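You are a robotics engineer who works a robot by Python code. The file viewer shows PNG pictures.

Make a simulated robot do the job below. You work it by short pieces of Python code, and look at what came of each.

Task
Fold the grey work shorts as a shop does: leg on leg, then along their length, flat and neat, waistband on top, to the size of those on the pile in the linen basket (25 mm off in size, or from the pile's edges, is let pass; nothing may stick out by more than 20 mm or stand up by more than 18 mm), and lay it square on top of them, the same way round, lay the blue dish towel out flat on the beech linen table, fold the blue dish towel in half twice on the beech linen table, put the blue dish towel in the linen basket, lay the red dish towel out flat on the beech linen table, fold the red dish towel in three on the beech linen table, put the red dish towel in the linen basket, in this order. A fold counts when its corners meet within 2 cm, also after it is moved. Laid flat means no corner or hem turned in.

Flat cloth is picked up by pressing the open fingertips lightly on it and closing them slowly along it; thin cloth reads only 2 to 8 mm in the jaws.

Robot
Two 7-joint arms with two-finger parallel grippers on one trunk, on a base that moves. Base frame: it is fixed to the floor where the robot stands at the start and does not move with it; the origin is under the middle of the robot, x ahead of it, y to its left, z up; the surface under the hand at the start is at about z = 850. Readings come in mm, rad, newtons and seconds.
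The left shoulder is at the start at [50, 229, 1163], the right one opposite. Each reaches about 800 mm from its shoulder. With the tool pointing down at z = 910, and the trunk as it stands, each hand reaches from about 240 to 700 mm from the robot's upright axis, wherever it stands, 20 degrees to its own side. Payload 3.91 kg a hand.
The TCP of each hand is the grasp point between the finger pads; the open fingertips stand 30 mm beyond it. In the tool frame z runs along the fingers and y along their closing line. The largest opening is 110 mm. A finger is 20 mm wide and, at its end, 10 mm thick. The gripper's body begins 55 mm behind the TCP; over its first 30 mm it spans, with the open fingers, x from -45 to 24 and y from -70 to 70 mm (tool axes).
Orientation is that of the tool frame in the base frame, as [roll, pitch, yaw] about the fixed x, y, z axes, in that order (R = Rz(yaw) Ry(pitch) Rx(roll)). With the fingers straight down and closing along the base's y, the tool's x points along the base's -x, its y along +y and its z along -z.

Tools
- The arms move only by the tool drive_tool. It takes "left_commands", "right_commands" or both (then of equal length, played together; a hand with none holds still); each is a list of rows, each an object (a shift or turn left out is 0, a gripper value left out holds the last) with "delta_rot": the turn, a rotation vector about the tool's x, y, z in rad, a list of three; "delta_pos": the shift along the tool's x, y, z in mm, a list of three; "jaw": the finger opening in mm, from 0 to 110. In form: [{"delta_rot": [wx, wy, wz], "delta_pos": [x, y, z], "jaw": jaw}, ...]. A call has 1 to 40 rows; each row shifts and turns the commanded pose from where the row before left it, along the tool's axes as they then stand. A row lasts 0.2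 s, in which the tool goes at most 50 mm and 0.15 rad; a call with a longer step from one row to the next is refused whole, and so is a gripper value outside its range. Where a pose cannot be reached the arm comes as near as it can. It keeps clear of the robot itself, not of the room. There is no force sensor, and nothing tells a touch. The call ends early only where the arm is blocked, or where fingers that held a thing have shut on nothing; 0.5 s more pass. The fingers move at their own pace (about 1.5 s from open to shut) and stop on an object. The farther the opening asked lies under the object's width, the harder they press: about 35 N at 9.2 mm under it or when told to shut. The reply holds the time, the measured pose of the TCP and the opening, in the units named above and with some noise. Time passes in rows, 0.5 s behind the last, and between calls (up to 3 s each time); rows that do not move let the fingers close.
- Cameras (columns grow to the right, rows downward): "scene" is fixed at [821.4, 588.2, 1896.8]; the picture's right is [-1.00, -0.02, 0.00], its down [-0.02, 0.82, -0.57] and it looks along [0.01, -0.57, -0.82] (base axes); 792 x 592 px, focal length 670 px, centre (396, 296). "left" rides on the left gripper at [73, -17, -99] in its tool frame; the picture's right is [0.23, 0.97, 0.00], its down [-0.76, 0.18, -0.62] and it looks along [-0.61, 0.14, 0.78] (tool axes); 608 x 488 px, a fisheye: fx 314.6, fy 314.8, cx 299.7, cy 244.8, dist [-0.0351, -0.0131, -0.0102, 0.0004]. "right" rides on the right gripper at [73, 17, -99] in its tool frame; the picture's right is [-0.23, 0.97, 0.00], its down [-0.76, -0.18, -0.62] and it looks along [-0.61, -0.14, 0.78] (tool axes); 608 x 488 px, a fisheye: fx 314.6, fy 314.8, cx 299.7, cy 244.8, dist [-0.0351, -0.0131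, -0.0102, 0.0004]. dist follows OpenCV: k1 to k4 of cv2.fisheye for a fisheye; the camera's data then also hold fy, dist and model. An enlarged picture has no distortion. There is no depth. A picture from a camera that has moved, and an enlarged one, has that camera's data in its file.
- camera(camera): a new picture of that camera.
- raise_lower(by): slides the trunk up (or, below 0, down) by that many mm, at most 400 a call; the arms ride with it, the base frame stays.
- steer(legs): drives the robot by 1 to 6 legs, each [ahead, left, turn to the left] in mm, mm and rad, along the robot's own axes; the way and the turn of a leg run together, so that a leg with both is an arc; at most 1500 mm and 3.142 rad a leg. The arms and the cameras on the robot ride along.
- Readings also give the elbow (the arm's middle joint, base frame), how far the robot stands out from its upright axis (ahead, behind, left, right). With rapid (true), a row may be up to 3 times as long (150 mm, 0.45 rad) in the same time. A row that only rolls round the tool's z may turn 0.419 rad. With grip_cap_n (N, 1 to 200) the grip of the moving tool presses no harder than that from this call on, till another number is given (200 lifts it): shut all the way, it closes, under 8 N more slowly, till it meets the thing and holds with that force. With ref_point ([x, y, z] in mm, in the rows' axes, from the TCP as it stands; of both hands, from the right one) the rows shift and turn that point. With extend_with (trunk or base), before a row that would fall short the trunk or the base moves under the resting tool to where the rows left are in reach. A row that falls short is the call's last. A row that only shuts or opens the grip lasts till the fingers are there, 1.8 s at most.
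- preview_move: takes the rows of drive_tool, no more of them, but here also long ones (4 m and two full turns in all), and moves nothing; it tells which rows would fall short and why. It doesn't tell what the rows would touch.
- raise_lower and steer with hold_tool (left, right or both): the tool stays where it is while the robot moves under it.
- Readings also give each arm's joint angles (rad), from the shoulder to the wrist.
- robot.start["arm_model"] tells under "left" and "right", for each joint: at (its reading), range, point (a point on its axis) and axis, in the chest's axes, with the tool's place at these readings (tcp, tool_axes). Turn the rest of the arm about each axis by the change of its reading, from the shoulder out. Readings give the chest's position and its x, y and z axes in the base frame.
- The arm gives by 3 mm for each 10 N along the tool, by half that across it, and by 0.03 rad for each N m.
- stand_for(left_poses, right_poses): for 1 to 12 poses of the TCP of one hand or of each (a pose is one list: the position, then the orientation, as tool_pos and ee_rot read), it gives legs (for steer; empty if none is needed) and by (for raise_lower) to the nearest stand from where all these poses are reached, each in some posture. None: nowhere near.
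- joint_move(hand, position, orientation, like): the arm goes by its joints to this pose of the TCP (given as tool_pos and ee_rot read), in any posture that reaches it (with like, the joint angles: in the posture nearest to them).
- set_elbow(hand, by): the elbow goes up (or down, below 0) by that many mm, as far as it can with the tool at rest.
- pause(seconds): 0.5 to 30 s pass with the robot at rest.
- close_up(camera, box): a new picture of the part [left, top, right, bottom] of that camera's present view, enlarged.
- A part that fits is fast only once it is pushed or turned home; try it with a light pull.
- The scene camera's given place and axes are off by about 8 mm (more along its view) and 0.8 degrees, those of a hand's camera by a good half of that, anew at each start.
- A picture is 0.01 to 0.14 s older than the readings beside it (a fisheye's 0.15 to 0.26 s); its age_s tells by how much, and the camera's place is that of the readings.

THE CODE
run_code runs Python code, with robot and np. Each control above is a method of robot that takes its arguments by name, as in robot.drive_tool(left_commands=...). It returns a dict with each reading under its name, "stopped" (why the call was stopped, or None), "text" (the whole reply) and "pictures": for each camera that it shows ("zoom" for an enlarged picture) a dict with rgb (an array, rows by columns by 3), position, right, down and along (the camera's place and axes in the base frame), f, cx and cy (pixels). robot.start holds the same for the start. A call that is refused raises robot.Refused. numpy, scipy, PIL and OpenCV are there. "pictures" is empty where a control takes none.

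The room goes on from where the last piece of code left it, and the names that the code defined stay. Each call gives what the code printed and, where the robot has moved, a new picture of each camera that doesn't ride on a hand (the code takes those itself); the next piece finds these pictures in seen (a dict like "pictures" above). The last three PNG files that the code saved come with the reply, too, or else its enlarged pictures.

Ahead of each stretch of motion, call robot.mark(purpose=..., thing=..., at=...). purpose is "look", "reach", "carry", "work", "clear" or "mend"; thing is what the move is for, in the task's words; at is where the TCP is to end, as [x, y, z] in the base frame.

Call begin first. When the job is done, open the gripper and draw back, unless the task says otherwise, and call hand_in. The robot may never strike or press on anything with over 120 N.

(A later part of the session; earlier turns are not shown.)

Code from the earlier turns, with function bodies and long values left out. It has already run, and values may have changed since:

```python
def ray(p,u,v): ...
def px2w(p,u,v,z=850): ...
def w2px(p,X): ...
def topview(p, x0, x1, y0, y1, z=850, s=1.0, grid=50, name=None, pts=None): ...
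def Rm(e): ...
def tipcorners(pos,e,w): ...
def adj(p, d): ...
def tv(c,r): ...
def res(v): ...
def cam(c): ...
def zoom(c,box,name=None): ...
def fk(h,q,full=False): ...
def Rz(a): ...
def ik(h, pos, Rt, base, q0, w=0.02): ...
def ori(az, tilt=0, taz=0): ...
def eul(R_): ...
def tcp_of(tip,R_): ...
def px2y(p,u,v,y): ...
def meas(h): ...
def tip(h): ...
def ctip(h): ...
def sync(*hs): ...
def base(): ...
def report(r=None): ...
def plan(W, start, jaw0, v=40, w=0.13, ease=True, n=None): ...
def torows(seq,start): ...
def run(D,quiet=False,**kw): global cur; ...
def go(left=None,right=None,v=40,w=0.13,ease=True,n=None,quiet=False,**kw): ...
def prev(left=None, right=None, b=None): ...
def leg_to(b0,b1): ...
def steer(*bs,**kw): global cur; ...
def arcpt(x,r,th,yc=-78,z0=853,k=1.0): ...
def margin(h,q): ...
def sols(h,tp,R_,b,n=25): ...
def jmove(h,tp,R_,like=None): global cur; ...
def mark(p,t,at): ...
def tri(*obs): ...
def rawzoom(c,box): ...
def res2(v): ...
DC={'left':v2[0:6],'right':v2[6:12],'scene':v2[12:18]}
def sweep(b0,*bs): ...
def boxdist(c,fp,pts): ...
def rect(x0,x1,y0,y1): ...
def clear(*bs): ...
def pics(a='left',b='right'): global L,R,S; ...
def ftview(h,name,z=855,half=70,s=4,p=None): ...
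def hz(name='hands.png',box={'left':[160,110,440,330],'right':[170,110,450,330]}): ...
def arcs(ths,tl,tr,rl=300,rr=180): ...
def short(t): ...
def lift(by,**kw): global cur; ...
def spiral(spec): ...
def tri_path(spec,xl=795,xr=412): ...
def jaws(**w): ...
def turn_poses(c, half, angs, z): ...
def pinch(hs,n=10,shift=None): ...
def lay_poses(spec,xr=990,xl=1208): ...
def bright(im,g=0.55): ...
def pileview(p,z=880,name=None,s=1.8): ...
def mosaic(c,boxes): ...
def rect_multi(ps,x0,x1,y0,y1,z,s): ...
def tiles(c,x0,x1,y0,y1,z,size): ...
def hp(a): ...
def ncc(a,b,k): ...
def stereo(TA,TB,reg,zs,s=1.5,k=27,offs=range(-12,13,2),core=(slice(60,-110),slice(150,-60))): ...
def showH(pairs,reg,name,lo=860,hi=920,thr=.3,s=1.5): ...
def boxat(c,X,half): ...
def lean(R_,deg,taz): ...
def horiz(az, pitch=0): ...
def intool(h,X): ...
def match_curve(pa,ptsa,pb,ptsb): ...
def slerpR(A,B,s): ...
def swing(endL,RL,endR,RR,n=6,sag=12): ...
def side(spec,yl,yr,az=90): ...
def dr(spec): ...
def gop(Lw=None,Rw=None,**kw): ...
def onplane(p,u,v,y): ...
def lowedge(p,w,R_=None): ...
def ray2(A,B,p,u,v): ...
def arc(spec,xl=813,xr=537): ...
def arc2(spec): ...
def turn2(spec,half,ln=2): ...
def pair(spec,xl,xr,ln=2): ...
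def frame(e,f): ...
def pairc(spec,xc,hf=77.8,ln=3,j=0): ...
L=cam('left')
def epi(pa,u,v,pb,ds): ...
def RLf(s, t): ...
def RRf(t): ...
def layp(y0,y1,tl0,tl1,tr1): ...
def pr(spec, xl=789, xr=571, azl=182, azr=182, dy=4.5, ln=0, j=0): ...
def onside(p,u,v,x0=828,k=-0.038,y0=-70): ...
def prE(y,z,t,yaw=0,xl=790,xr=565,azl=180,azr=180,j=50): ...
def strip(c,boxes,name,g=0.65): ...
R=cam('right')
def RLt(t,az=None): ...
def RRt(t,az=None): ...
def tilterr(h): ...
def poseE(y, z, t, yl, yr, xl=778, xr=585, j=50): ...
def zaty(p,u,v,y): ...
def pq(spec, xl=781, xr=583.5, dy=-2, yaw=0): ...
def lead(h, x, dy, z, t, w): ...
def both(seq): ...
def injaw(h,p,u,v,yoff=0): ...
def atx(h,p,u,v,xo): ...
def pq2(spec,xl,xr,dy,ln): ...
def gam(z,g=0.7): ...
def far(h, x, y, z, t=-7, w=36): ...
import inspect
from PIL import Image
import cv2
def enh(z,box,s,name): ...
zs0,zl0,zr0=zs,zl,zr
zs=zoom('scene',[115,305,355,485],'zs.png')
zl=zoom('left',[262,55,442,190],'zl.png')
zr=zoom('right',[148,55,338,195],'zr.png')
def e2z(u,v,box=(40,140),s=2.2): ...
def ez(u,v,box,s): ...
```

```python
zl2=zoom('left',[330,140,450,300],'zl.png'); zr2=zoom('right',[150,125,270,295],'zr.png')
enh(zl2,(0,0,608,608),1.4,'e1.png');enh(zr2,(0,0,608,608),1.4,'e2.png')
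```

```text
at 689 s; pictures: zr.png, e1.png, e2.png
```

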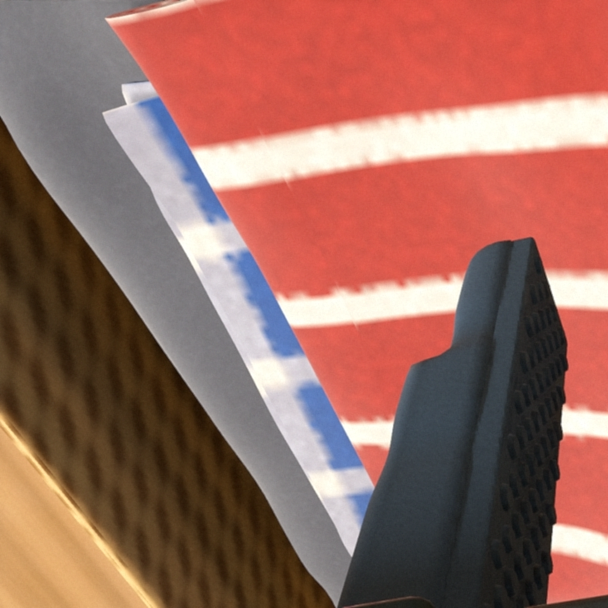

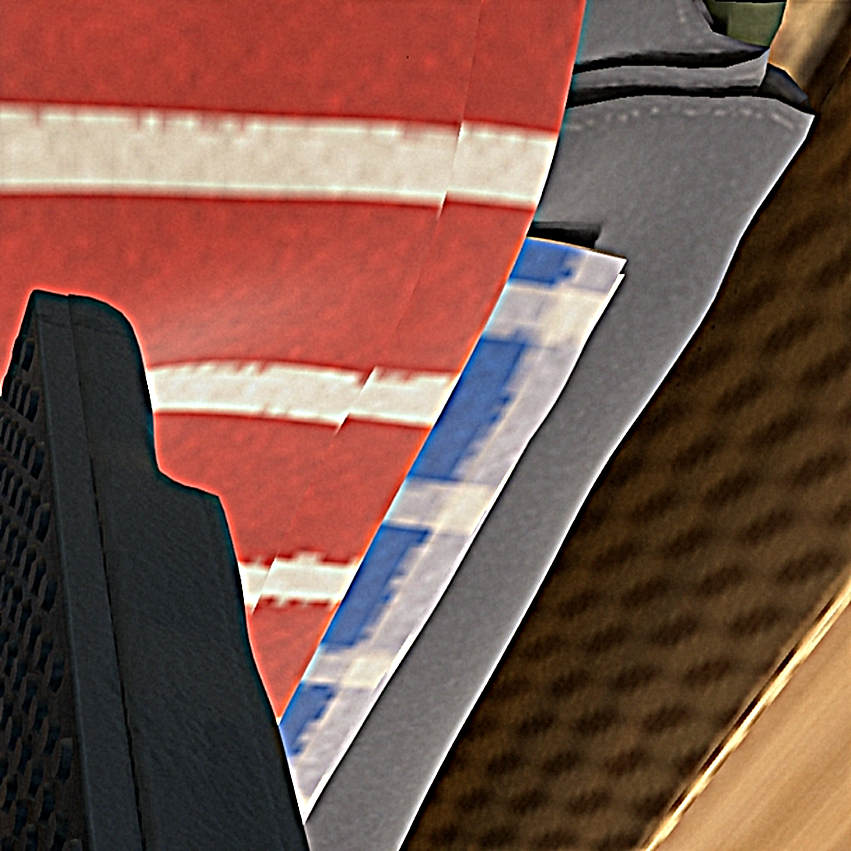

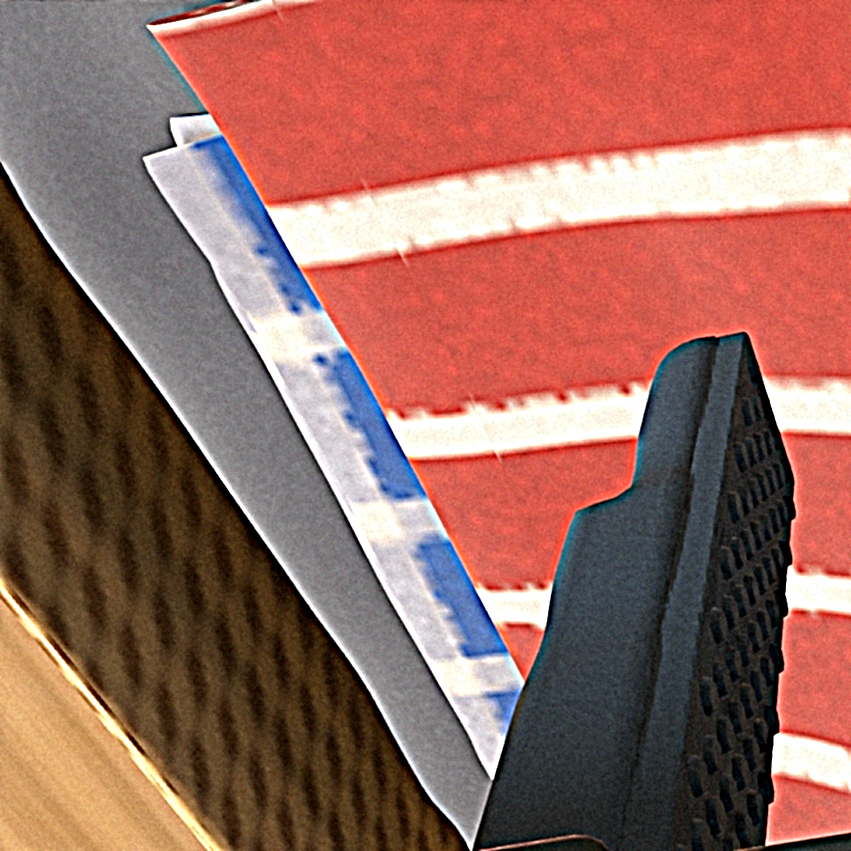

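```python
k=1.4
print('s3 crease outer',tri((zs,*e2z(543,55)),(zl2,457/k,376/k)),'inner',tri((zs,*e2z(603,55)),(zl2,430/k,427/k)))
print('s3 hem outer',tri((zs,*e2z(530,128)),(zl2,372/k,370/k)),'inner',tri((zs,*e2z(587,131)),(zl2,342/k,425/k)))
print('s2 hem outer',tri((zs,*e2z(332,138)),(zl2,461/k,124/k)),'inner',tri((zs,*e2z(382,130)),(zl2,442/k,204/k)))
print('blue corner',tri((zs,242,127),(zl2,626/k,260/k)))
print('s4 crease +x side L/R',tri((zl2,358/k,566/k),(zr2,500/k,623/k)),' -x side',tri((zl2,337/k,602/k),(zr2,480/k,590/k)))
print('s4 with scene', tri((zl2,358/k,566/k),(zs0,383,201)), tri((zl2,337/k,602/k),(zs0,412,201)))
print('s6 crease R0/R', tri((zr0,203,405),(zr2,268/k,207/k)), tri((zr0,226,459),(zr2,302/k,268/k)))
print('s6 hem R0/R', tri((zr0,263,409),(zr2,368/k,190/k)), tri((zr0,307,472),(zr2,403/k,252/k)))
print('blue R corner R0/R',tri((zr0,104,343),(zr2,143/k,157/k)))
for z in (900,905):
  print(z,[px2w(zr2,u/k,v/k,z).round(1) for u,v in [(268,207),(368,190),(387,415),(472,403),(480,590)]])
for t in (0,5):
  Lw,Rw=pq2([(70,930,t),(70,900,t),(50,900,t),(60,980,t)],1170,1015,0,0); print(t,short(prev(Lw,Rw)))
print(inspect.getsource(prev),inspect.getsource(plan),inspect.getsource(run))
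```

```text
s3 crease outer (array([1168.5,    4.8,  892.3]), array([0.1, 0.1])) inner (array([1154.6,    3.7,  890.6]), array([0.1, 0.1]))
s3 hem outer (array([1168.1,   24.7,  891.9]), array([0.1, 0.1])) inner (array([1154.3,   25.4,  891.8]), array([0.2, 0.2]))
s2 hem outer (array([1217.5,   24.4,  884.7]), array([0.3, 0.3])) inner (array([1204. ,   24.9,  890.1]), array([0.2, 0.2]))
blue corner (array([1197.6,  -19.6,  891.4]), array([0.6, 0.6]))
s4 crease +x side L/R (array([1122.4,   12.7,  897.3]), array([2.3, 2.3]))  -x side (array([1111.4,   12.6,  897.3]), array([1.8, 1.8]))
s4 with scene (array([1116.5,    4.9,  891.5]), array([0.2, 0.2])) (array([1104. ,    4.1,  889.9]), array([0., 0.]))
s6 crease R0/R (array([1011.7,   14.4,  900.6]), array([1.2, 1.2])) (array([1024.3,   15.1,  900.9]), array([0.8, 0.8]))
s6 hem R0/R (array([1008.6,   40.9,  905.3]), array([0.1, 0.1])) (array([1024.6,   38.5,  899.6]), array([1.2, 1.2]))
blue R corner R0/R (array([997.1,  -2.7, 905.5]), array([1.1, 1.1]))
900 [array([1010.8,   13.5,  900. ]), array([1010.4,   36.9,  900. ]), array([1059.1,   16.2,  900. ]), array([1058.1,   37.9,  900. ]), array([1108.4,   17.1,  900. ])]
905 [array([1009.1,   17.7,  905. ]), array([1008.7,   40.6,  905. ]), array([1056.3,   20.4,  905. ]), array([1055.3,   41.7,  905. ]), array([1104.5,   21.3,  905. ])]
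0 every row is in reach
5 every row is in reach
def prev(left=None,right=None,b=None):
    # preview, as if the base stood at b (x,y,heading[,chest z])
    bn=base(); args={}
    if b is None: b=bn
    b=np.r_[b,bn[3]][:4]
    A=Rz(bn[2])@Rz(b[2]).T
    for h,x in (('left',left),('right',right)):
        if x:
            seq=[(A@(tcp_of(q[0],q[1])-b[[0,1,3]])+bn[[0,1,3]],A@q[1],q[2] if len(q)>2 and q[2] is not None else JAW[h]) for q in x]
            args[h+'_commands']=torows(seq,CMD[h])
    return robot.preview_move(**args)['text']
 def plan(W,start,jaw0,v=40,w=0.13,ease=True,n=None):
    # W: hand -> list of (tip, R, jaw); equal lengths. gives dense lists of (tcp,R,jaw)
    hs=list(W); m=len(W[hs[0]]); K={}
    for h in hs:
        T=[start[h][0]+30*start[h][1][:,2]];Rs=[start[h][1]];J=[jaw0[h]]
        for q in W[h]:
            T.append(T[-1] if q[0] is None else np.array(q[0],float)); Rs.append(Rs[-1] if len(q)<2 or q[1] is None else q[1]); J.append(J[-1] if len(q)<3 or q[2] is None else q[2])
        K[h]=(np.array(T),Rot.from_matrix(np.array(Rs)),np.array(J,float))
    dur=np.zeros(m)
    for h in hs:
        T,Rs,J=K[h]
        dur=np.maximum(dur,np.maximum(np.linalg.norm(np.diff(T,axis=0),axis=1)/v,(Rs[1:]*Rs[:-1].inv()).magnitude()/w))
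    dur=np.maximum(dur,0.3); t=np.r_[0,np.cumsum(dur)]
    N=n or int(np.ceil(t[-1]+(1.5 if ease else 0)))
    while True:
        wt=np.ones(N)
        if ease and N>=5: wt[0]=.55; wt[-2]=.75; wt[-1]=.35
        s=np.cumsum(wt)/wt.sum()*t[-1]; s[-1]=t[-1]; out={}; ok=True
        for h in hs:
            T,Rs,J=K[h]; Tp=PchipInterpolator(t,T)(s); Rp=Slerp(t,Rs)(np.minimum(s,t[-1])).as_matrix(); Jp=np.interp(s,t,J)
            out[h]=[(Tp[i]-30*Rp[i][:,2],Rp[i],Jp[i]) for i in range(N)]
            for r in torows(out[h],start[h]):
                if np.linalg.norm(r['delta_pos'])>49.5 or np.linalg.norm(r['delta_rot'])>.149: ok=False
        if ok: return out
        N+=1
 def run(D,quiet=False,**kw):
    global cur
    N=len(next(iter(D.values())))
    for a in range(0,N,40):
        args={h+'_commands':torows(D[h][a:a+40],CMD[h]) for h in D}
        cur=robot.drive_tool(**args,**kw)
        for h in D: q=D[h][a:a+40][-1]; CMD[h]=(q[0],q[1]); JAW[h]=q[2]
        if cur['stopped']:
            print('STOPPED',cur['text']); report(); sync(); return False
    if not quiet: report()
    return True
at 689 s; pictures: scene
```

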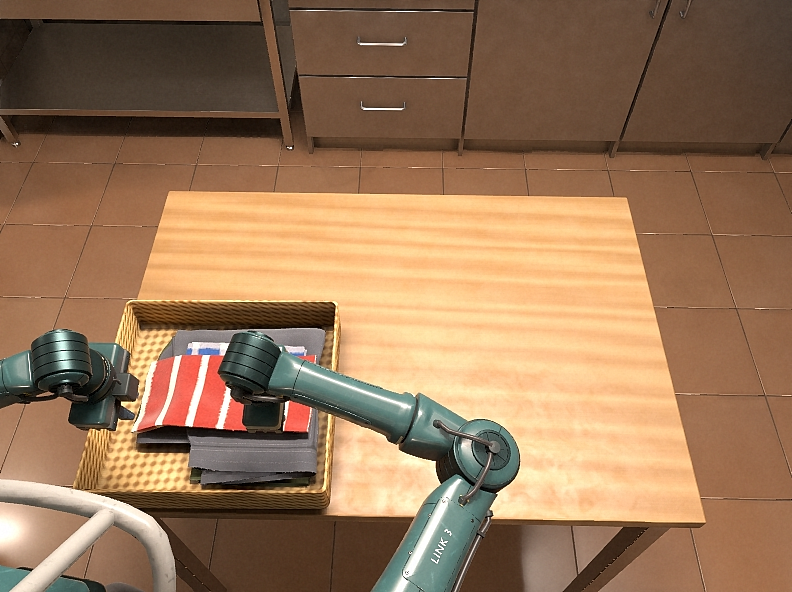

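```python
zlA,zrA,zl2A,zr2A,zsA=zl,zr,zl2,zr2,zs
LA,RA=L,R
RLs=lean(ori(180),2,-90);RRs=lean(ori(0),2,-90)
mark('mend','top flap of the red dish towel',[1008,72,945])
gop([([1200,105,965],lean(ori(180),6,-90),0),([1178,66,912],RLs,0)],[([1007,110,968],lean(ori(0),6,-90),0),([1008,72,918],RRs,0)],v=22,w=0.08)
pics()
zl=zoom('left',[310,40,500,260],'zl.png'); zr=zoom('right',[100,70,300,280],'zr.png')
```

```text
left tip [1177.8   66.3  911.4] err [-0.2  0.3 -0.6] rot 0.2 w 0.0 q [1.342, 0.314, -1.311, 1.304, -1.855, 1.67, 2.517]
right tip [1007.5   72.4  917.5] err [-0.5  0.4 -0.5] rot 0.3 w 0.0 q [1.344, 0.379, -1.304, 1.37, -1.841, 1.684, 2.508]
base [1104.1  608.   -90.1 1164.1] t 691.1 stopped None
at 691 s; pictures: scene, hands.png, zl.png, zr.png
```

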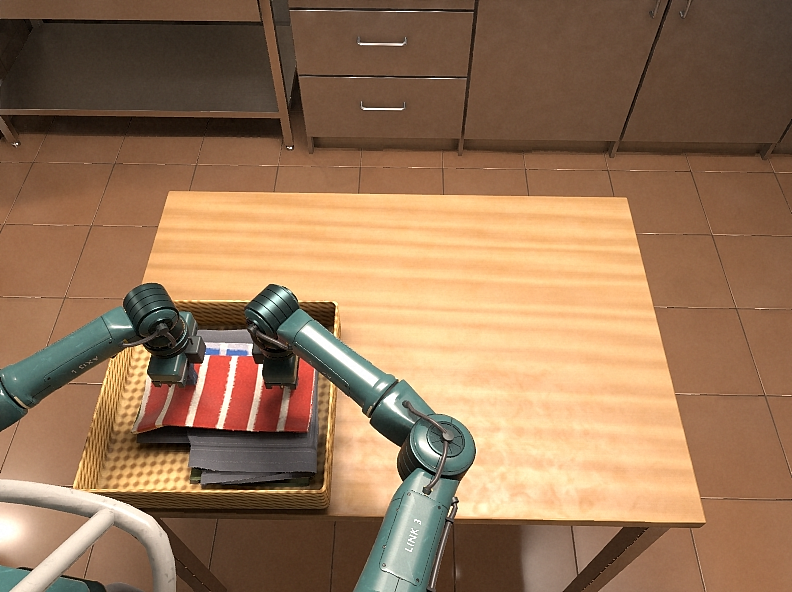

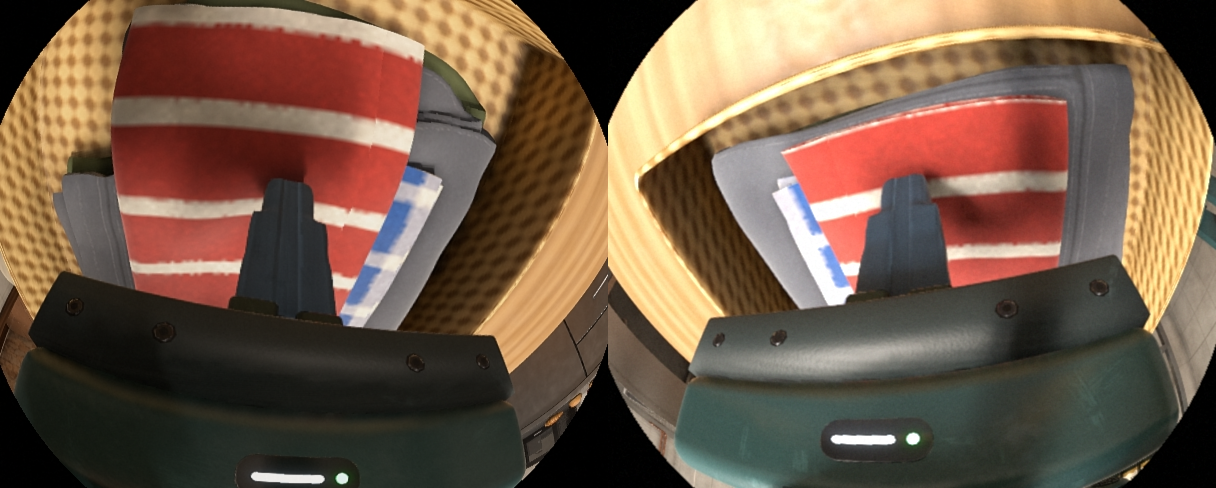

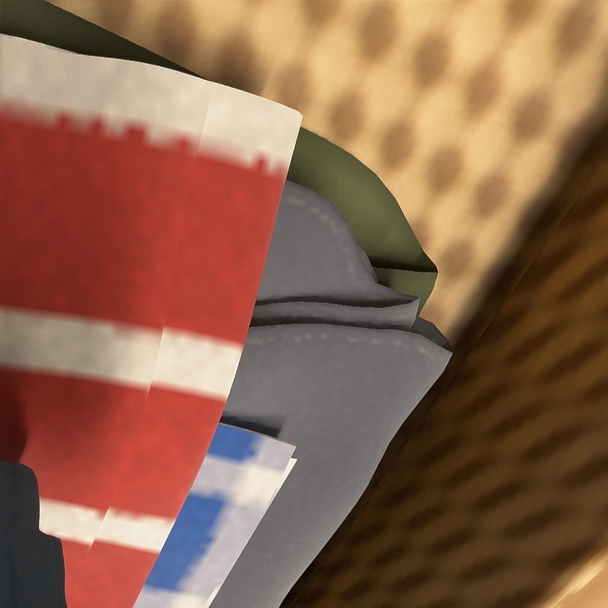

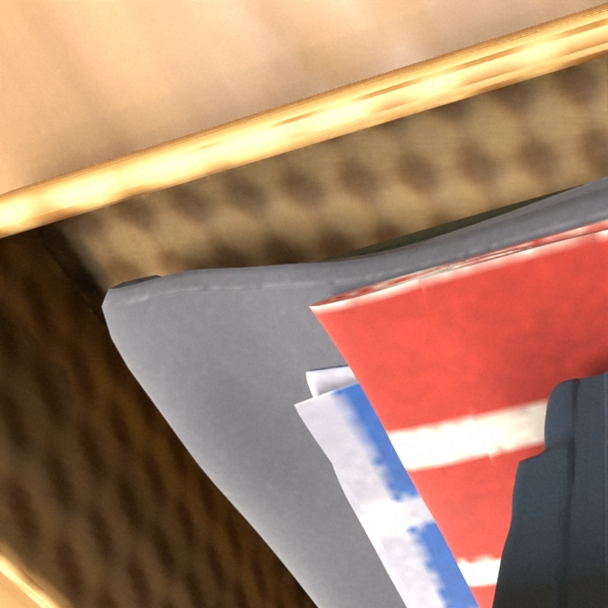

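```python
k=1.4
print('L s3 hem outer',tri((zl,108,509),(zl2A,372/k,370/k)),'inner',tri((zl,91,546),(zl2A,342/k,425/k)))
print('L s3 crease outer',tri((zl,174,518),(zl2A,457/k,376/k)),'inner',tri((zl,160,552),(zl2A,430/k,427/k)))
print('L s2 hem inner',tri((zl,150,388),(zl2A,442/k,204/k)))
print('L hem corner',tri((zl,212,83),(zlA,436,285)),'crease corner',tri((zl,302,114),(zlA,496,297)))
print('blue corner',tri((zl,296,446),(zl2A,626/k,260/k)))
print('R corner',tri((zr,310,307),(zr2A,106,19)))
print('R s6 crease',tri((zr,388,432),(zr2A,268/k,207/k)),tri((zr,408,471),(zr2A,302/k,268/k)))
print('R blue corner',tri((zr,295,404),(zr2A,143/k,157/k)))
print('R wrap corner',tri((R,1066-608,99),(zrA,529,252)),'s6 wrap',tri((R,1066-608,171),(zrA,553,403)),tri((R,1066-608,191),(zrA,558,443)))
print('L s3 wrap',tri((L,118,195),(LA,265,208)),tri((L,121,212),(LA,262,219)))
zl1=zoom('left',[225,150,345,240],'zl.png'); zr1=zoom('right',[240,135,360,225],'zr.png')
for h,p in (('left',zl1),('right',zr1)):
    t=tip(h);R_=meas(h)[1];print(h,[w2px(p,t+R_@np.array([10,s*10,0])).round() for s in(-1,1)])
```

```text
L s3 hem outer (array([1174.3,   32.6,  902.2]), array([0.1, 0.1])) inner (array([1161. ,   33.2,  901.8]), array([0.1, 0.1]))
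L s3 crease outer (array([1174.4,   12.9,  901.5]), array([0.4, 0.4])) inner (array([1160.1,   10.5,  898.3]), array([0.4, 0.4]))
L s2 hem inner (array([1208.5,   33.2,  901. ]), array([0.1, 0.1]))
L hem corner (array([1265.6,   35.9,  877.8]), array([0.4, 0.4])) crease corner (array([1265.6,   13.6,  876.4]), array([0.6, 0.6]))
blue corner (array([1203.7,   -7.2,  905.2]), array([0.3, 0.3]))
R corner (array([975.1,  10.7, 903.2]), array([0.4, 0.4]))
R s6 crease (array([1011.6,   12.1,  898.8]), array([0.4, 0.4])) (array([1025.3,   11.5,  897.5]), array([0.4, 0.4]))
R blue corner (array([996.7,  -4.6, 904.3]), array([0.3, 0.3]))
R wrap corner (array([973.9, 155.9, 905.3]), array([0.3, 0.3])) s6 wrap (array([1013.4,  155.1,  905.9]), array([0.5, 0.5])) (array([1024.7,  154.9,  907.7]), array([0.5, 0.5]))
L s3 wrap (array([1169.4,  148.2,  915.3]), array([0.4, 0.4])) (array([1157.9,  148.6,  913.5]), array([0.7, 0.7]))
left [array([231., 223.]), array([451., 267.])]
right [array([187., 313.]), array([395., 269.])]
at 691 s; pictures: zl.png, zr.png
```

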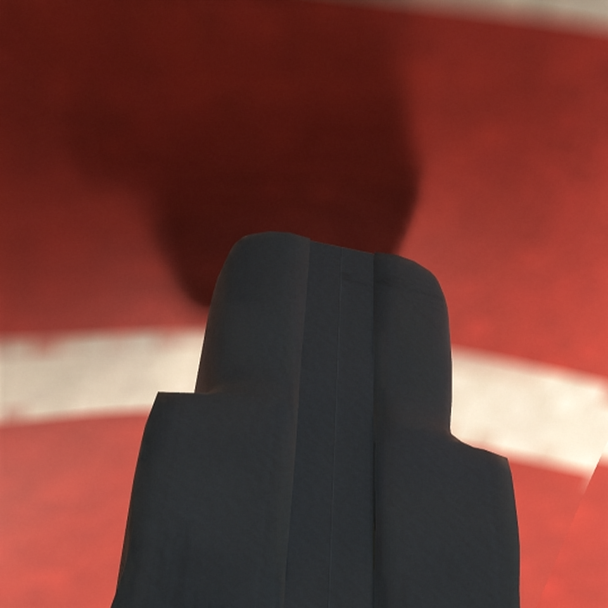

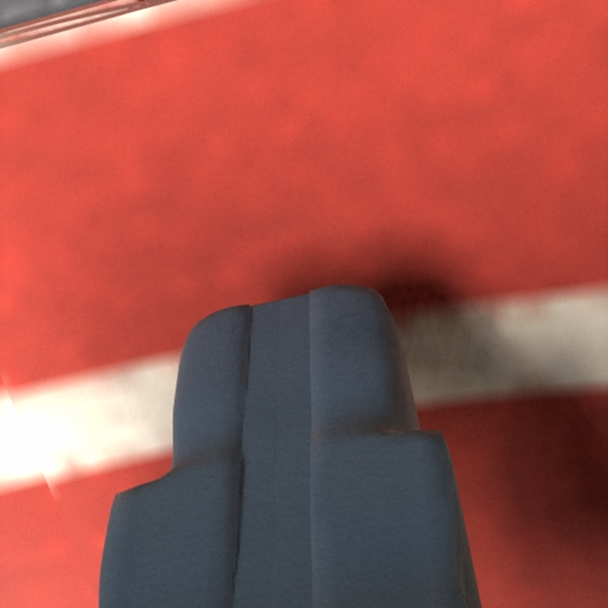

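```python
zlB,zrB=zl,zr;LB,RB=L,R
mark('mend','top flap of the red dish towel',[1008,64,929])
gop([([1178,66,902],RLs,0),([1178,65,899.5],RLs,0),([1178,58,899],RLs,0)],[([1008,72,902],RRs,0),([1008,71,899],RRs,0),([1008,63,898.5],RRs,0)],v=4,w=0.08)
pics()
def views(tag=''):
    global zl,zr
    zl=zoom('left',boxat('left',[1225,35,895],125)); zr=zoom('right',boxat('right',[990,35,900],85))
    a=topview(zl,1140,1290,-40,80,z=901,s=4,grid=20); b=topview(zr,940,1060,-40,80,z=901,s=4,grid=20)
    im=np.hstack([a,b]).astype(np.float32); bl=cv2.GaussianBlur(im,(0,0),5)
    return np.clip(bl+(im-bl)*2.5,0,255).astype(np.uint8)
a=topview(zlB,1140,1290,-40,80,z=901,s=4,grid=20); b=topview(zrB,940,1060,-40,80,z=901,s=4,grid=20)
im=np.hstack([a,b]).astype(np.float32); bl=cv2.GaussianBlur(im,(0,0),5); V0=np.clip(bl+(im-bl)*2.5,0,255).astype(np.uint8)
V1=views(); Image.fromarray(np.vstack([V0,V1])).save('v.png')
zs=zoom('scene',[115,305,355,485],'zs.png')
```

```text
left tip [1178.2   58.1  898.9] err [ 0.2  0.1 -0.1] rot 0.2 w 0.0 q [1.33, 0.297, -1.321, 1.251, -1.869, 1.642, 2.487]
right tip [1007.8   63.2  898.3] err [-0.2  0.2 -0.2] rot 0.2 w 0.0 q [1.321, 0.36, -1.319, 1.312, -1.864, 1.644, 2.475]
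base [1104.1  608.   -90.1 1164.1] t 693.3 stopped None
at 693 s; pictures: scene, hands.png, v.png, zs.png
```

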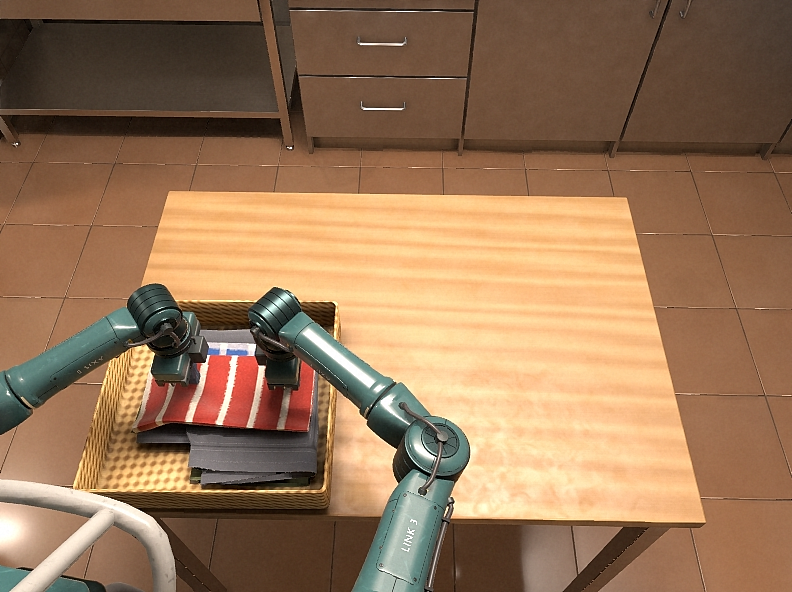

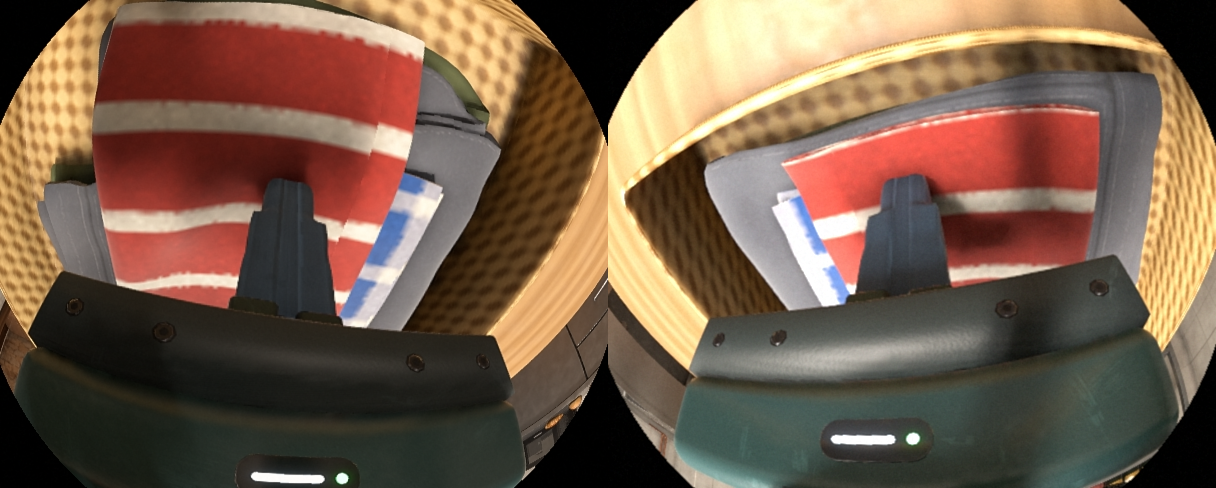

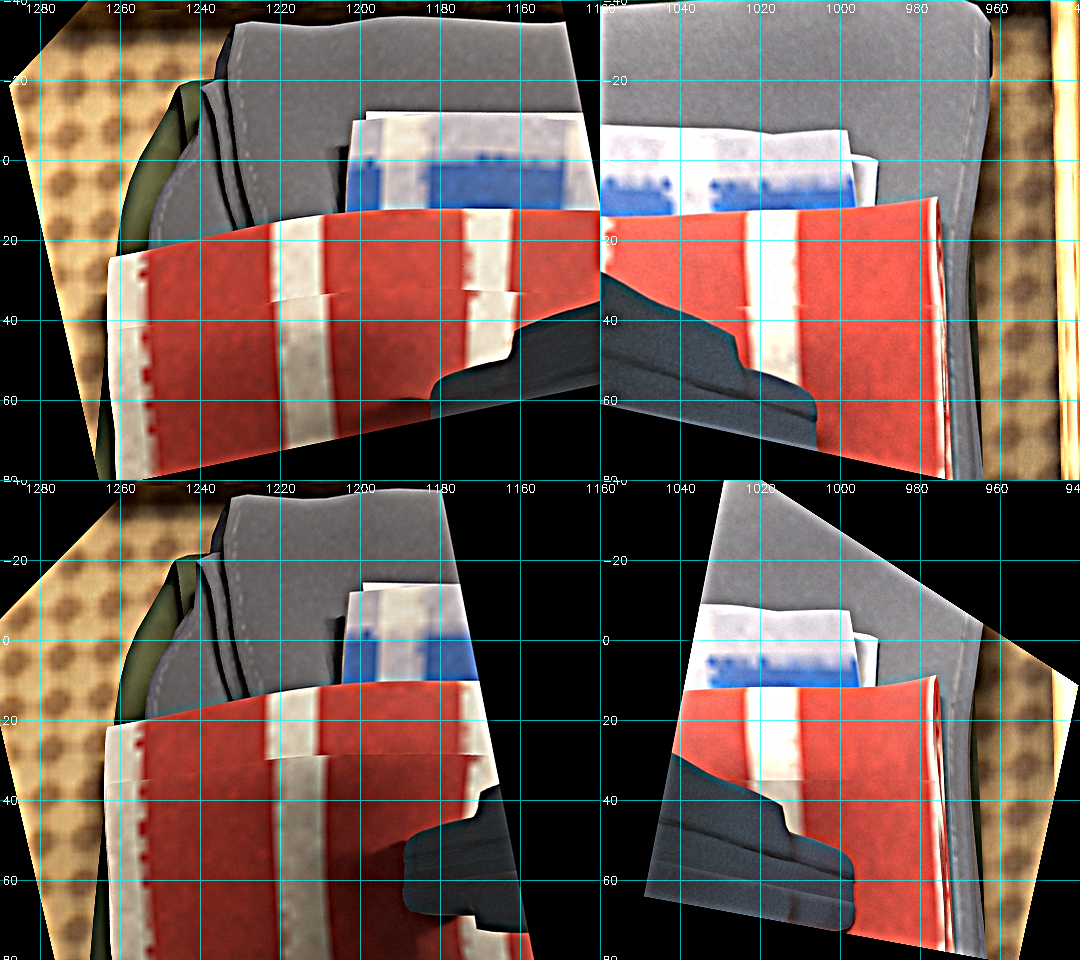

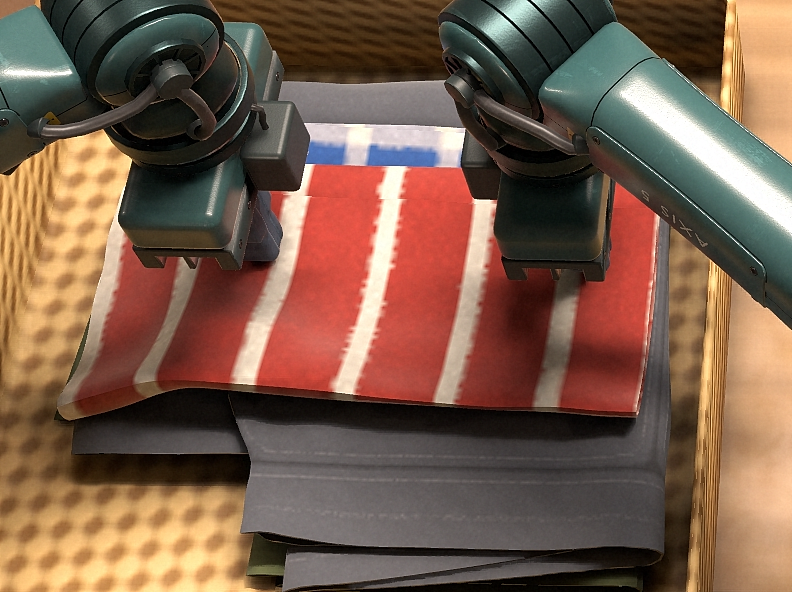

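```python
mark('mend','top flap of the red dish towel',[1008,54,924])
gop([([1178,57.5,897.5],RLs,0),([1178,51,897],RLs,0)],[([1008,62.5,894.5],RRs,0),([1008,54,894],RRs,0)],v=3,w=0.08)
pics()
def views(tag=''):
    global zl,zr
    zl=zoom('left',[300,15,500,260]); zr=zoom('right',[130,110,310,280])
    a=topview(zl,1140,1290,-40,80,z=901,s=4,grid=20); b=topview(zr,940,1060,-40,80,z=901,s=4,grid=20)
    im=np.hstack([a,b]).astype(np.float32); bl=cv2.GaussianBlur(im,(0,0),5)
    return np.clip(bl+(im-bl)*2.5,0,255).astype(np.uint8)
V2=views(); Image.fromarray(np.vstack([V1,V2])).save('v.png')
zs=zoom('scene',[115,305,355,485],'zs.png')
```

```text
left tip [1178.2   51.4  897.1] err [0.2 0.4 0.1] rot 0.2 w 0.0 q [1.333, 0.281, -1.323, 1.211, -1.873, 1.634, 2.463]
right tip [1007.1   54.   893.8] err [-0.9 -0.  -0.2] rot 0.2 w 0.0 q [1.323, 0.339, -1.323, 1.257, -1.869, 1.628, 2.442]
base [1104.1  608.1  -90.1 1164.1] t 694.9 stopped None
at 695 s; pictures: scene, hands.png, v.png, zs.png
```

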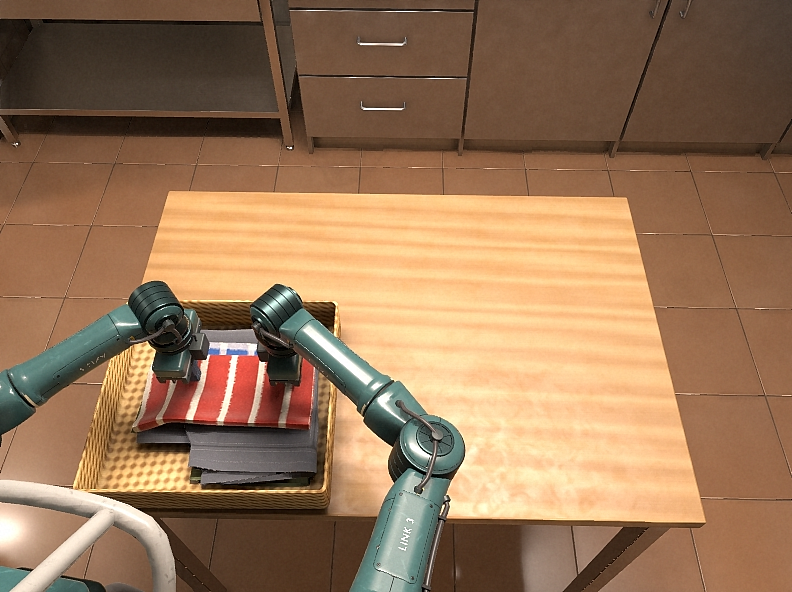

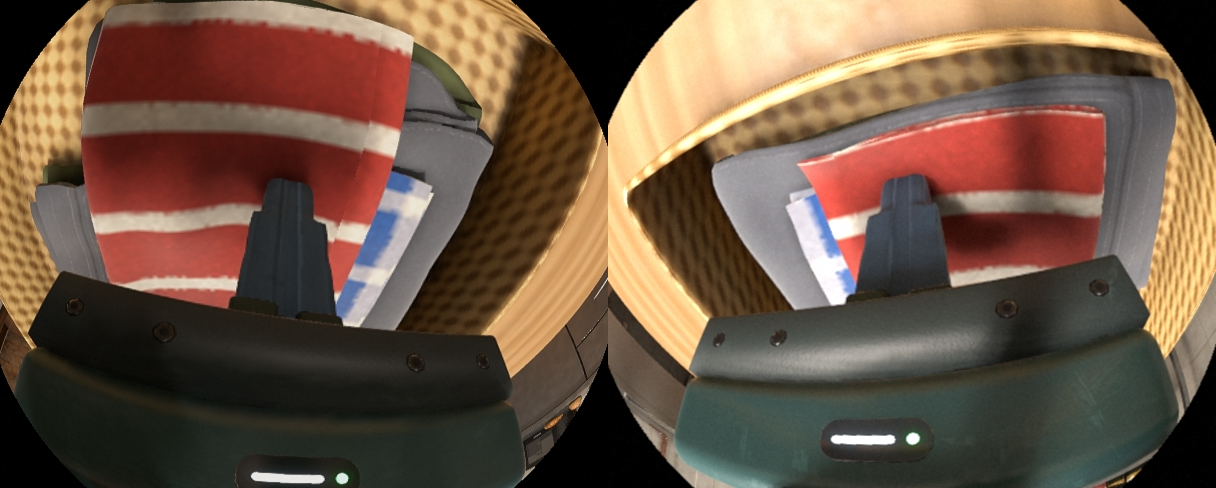

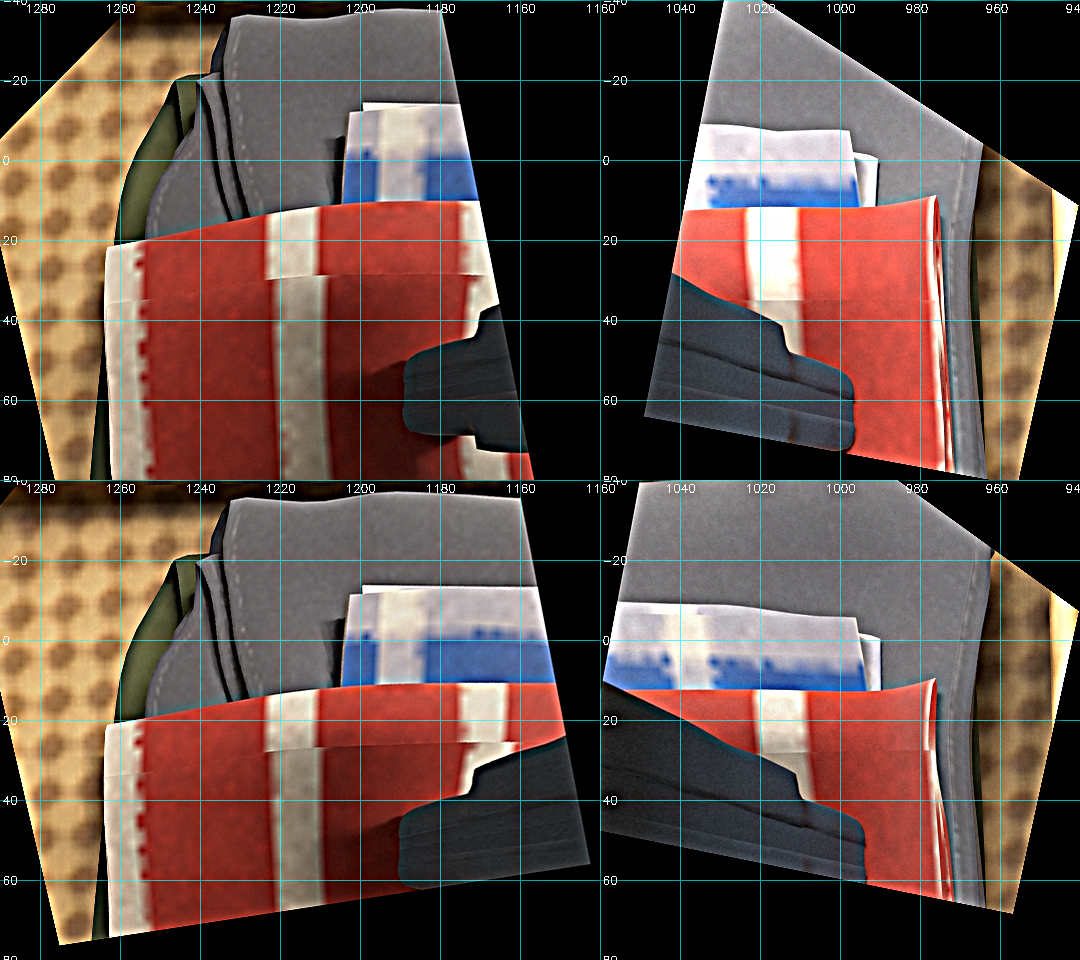

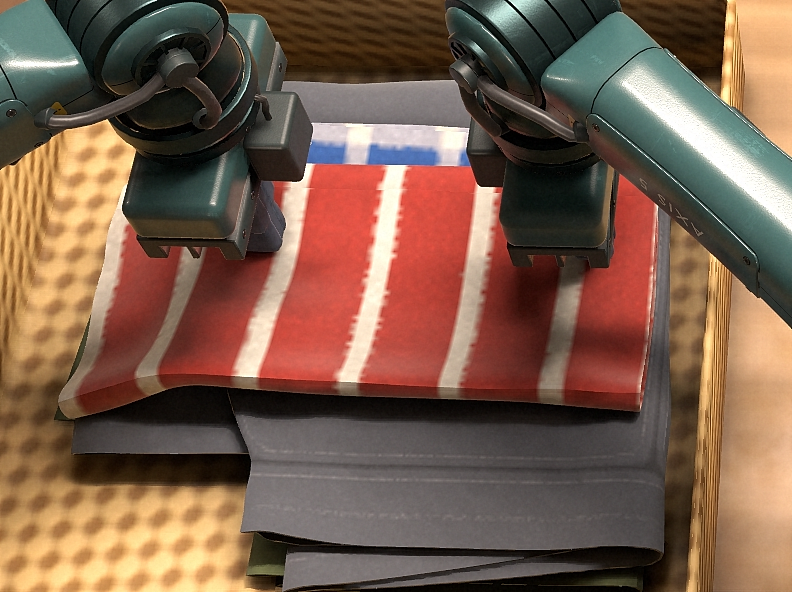

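```python
z1=zoom('right',[430,85,520,160],'z1.png'); z2=zoom('scene',[125,395,185,440],'z2.png'); z3=zoom('scene',[275,395,335,440],'z3.png')
```

```text
at 695 s; pictures: z1.png, z2.png, z3.png
```

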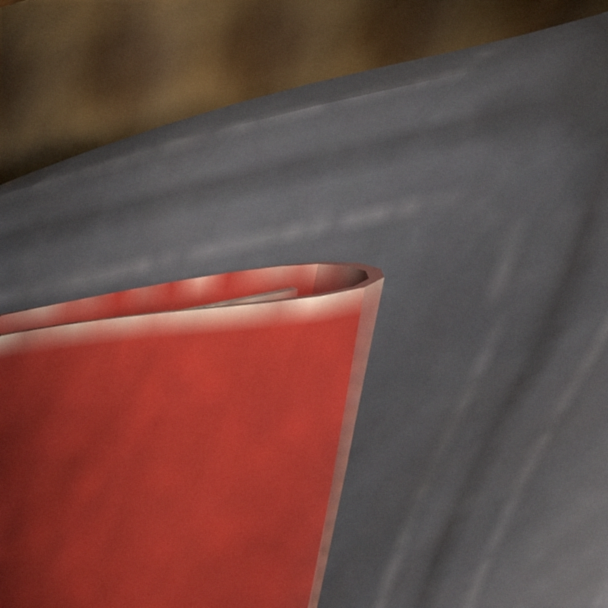

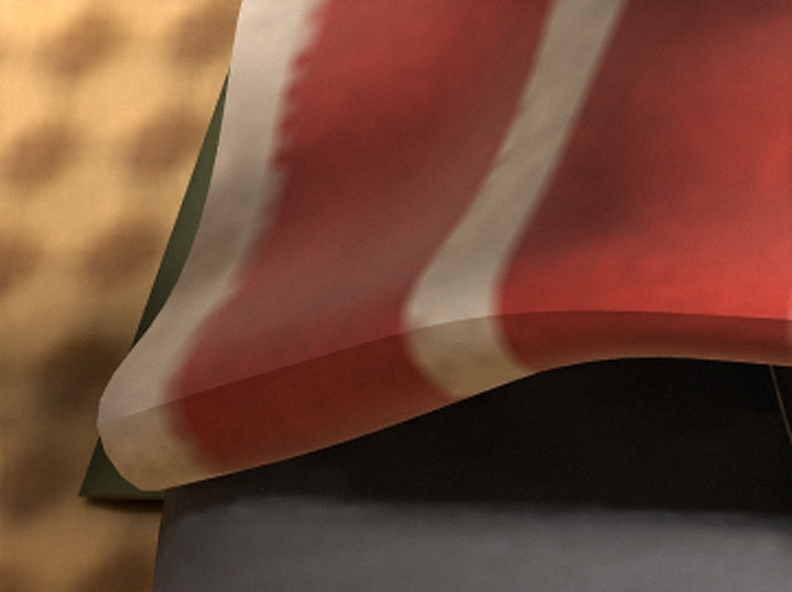

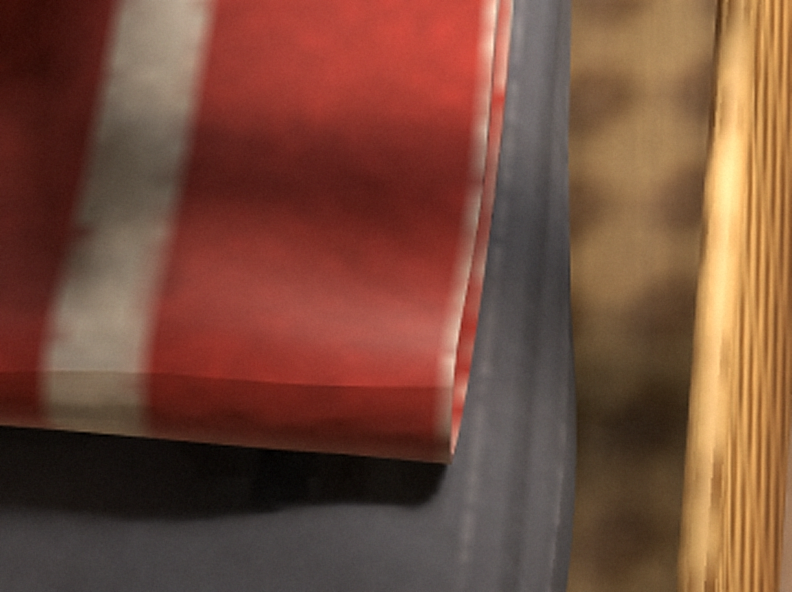

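```python
mark('mend','top flap of the red dish towel',[1008,44,924])
gop([([1178,50.5,896],RLs,0),([1178,43,895.5],RLs,0)],[([1008,53,894],RRs,0),([1008,44,893.5],RRs,0)],v=3,w=0.08)
pics()
V3=views(); Image.fromarray(np.vstack([V2,V3])).save('v.png')
zs=zoom('scene',[115,305,355,485],'zs.png'); z1=zoom('right',[440,85,530,160],'z1.png')
```

```text
left tip [1178.1   43.1  895.6] err [0.1 0.1 0.1] rot 0.2 w 0.0 q [1.339, 0.26, -1.325, 1.157, -1.874, 1.623, 2.431]
right tip [1007.4   44.3  893.2] err [-0.6  0.3 -0.3] rot 0.1 w 0.0 q [1.33, 0.314, -1.323, 1.196, -1.871, 1.621, 2.407]
base [1104.1  608.2  -90.1 1164.1] t 696.3 stopped None
at 696 s; pictures: scene, v.png, zs.png, z1.png
```

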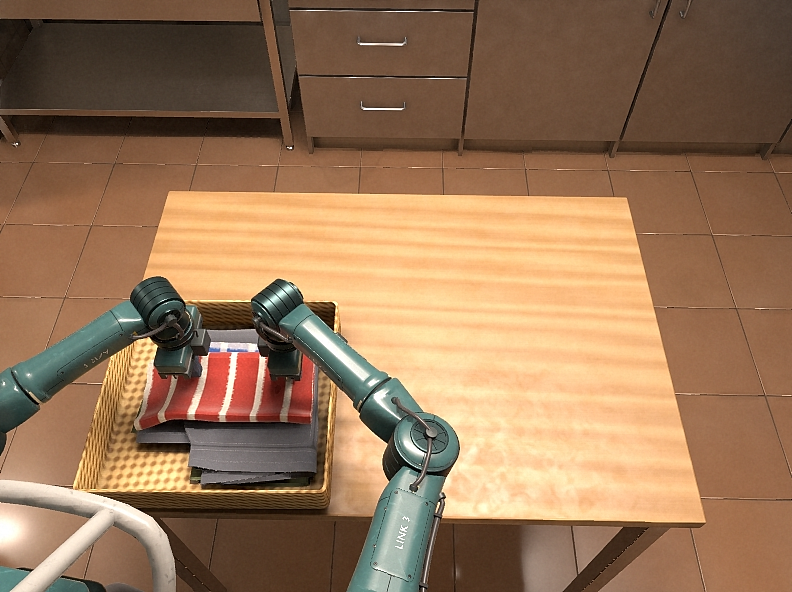

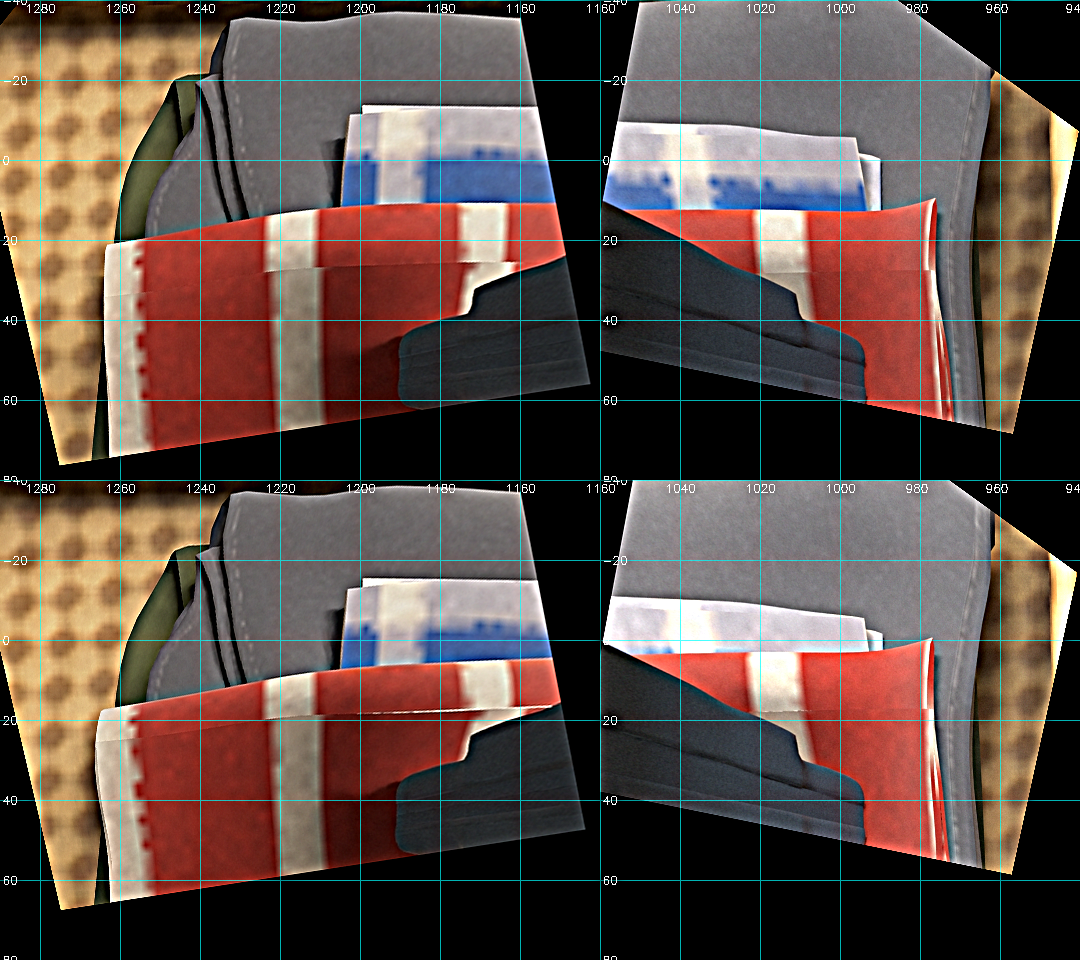

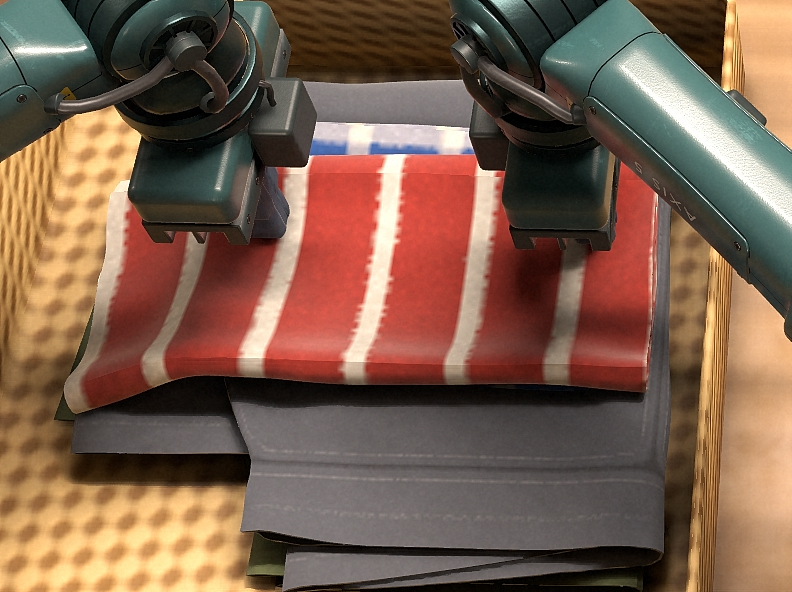

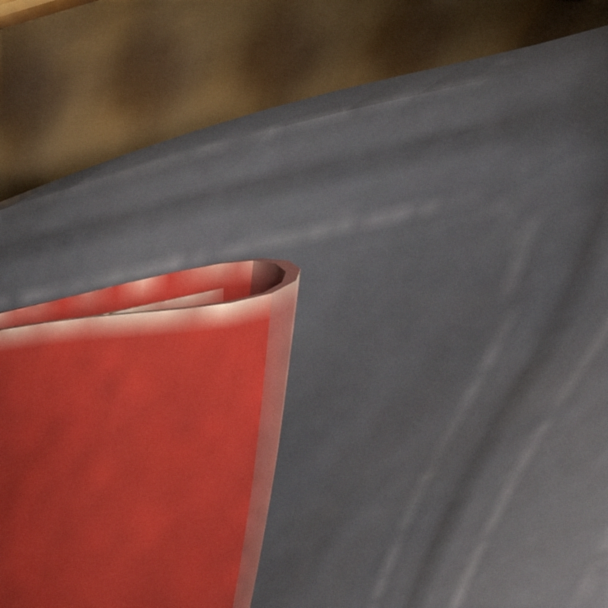

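```python
zr3=zoom('right',[380,90,540,300],'zr.png'); zl3=zoom('left',[50,60,230,310],'zl.png'); zs3=zoom('scene',[130,385,330,445],'zs3.png')
offR=np.array([973.9,155.9,905.3])-px2w(zsA,637,417,905.3); offL=np.array([1174.3,32.6,902.2])-px2w(zsA,*e2z(530,128),902.2)
print(offR,offL)
```

```text
[6.009 5.171 0.   ] [9.707 2.229 0.   ]
at 696 s; pictures: zr.png, zl.png, zs3.png
```

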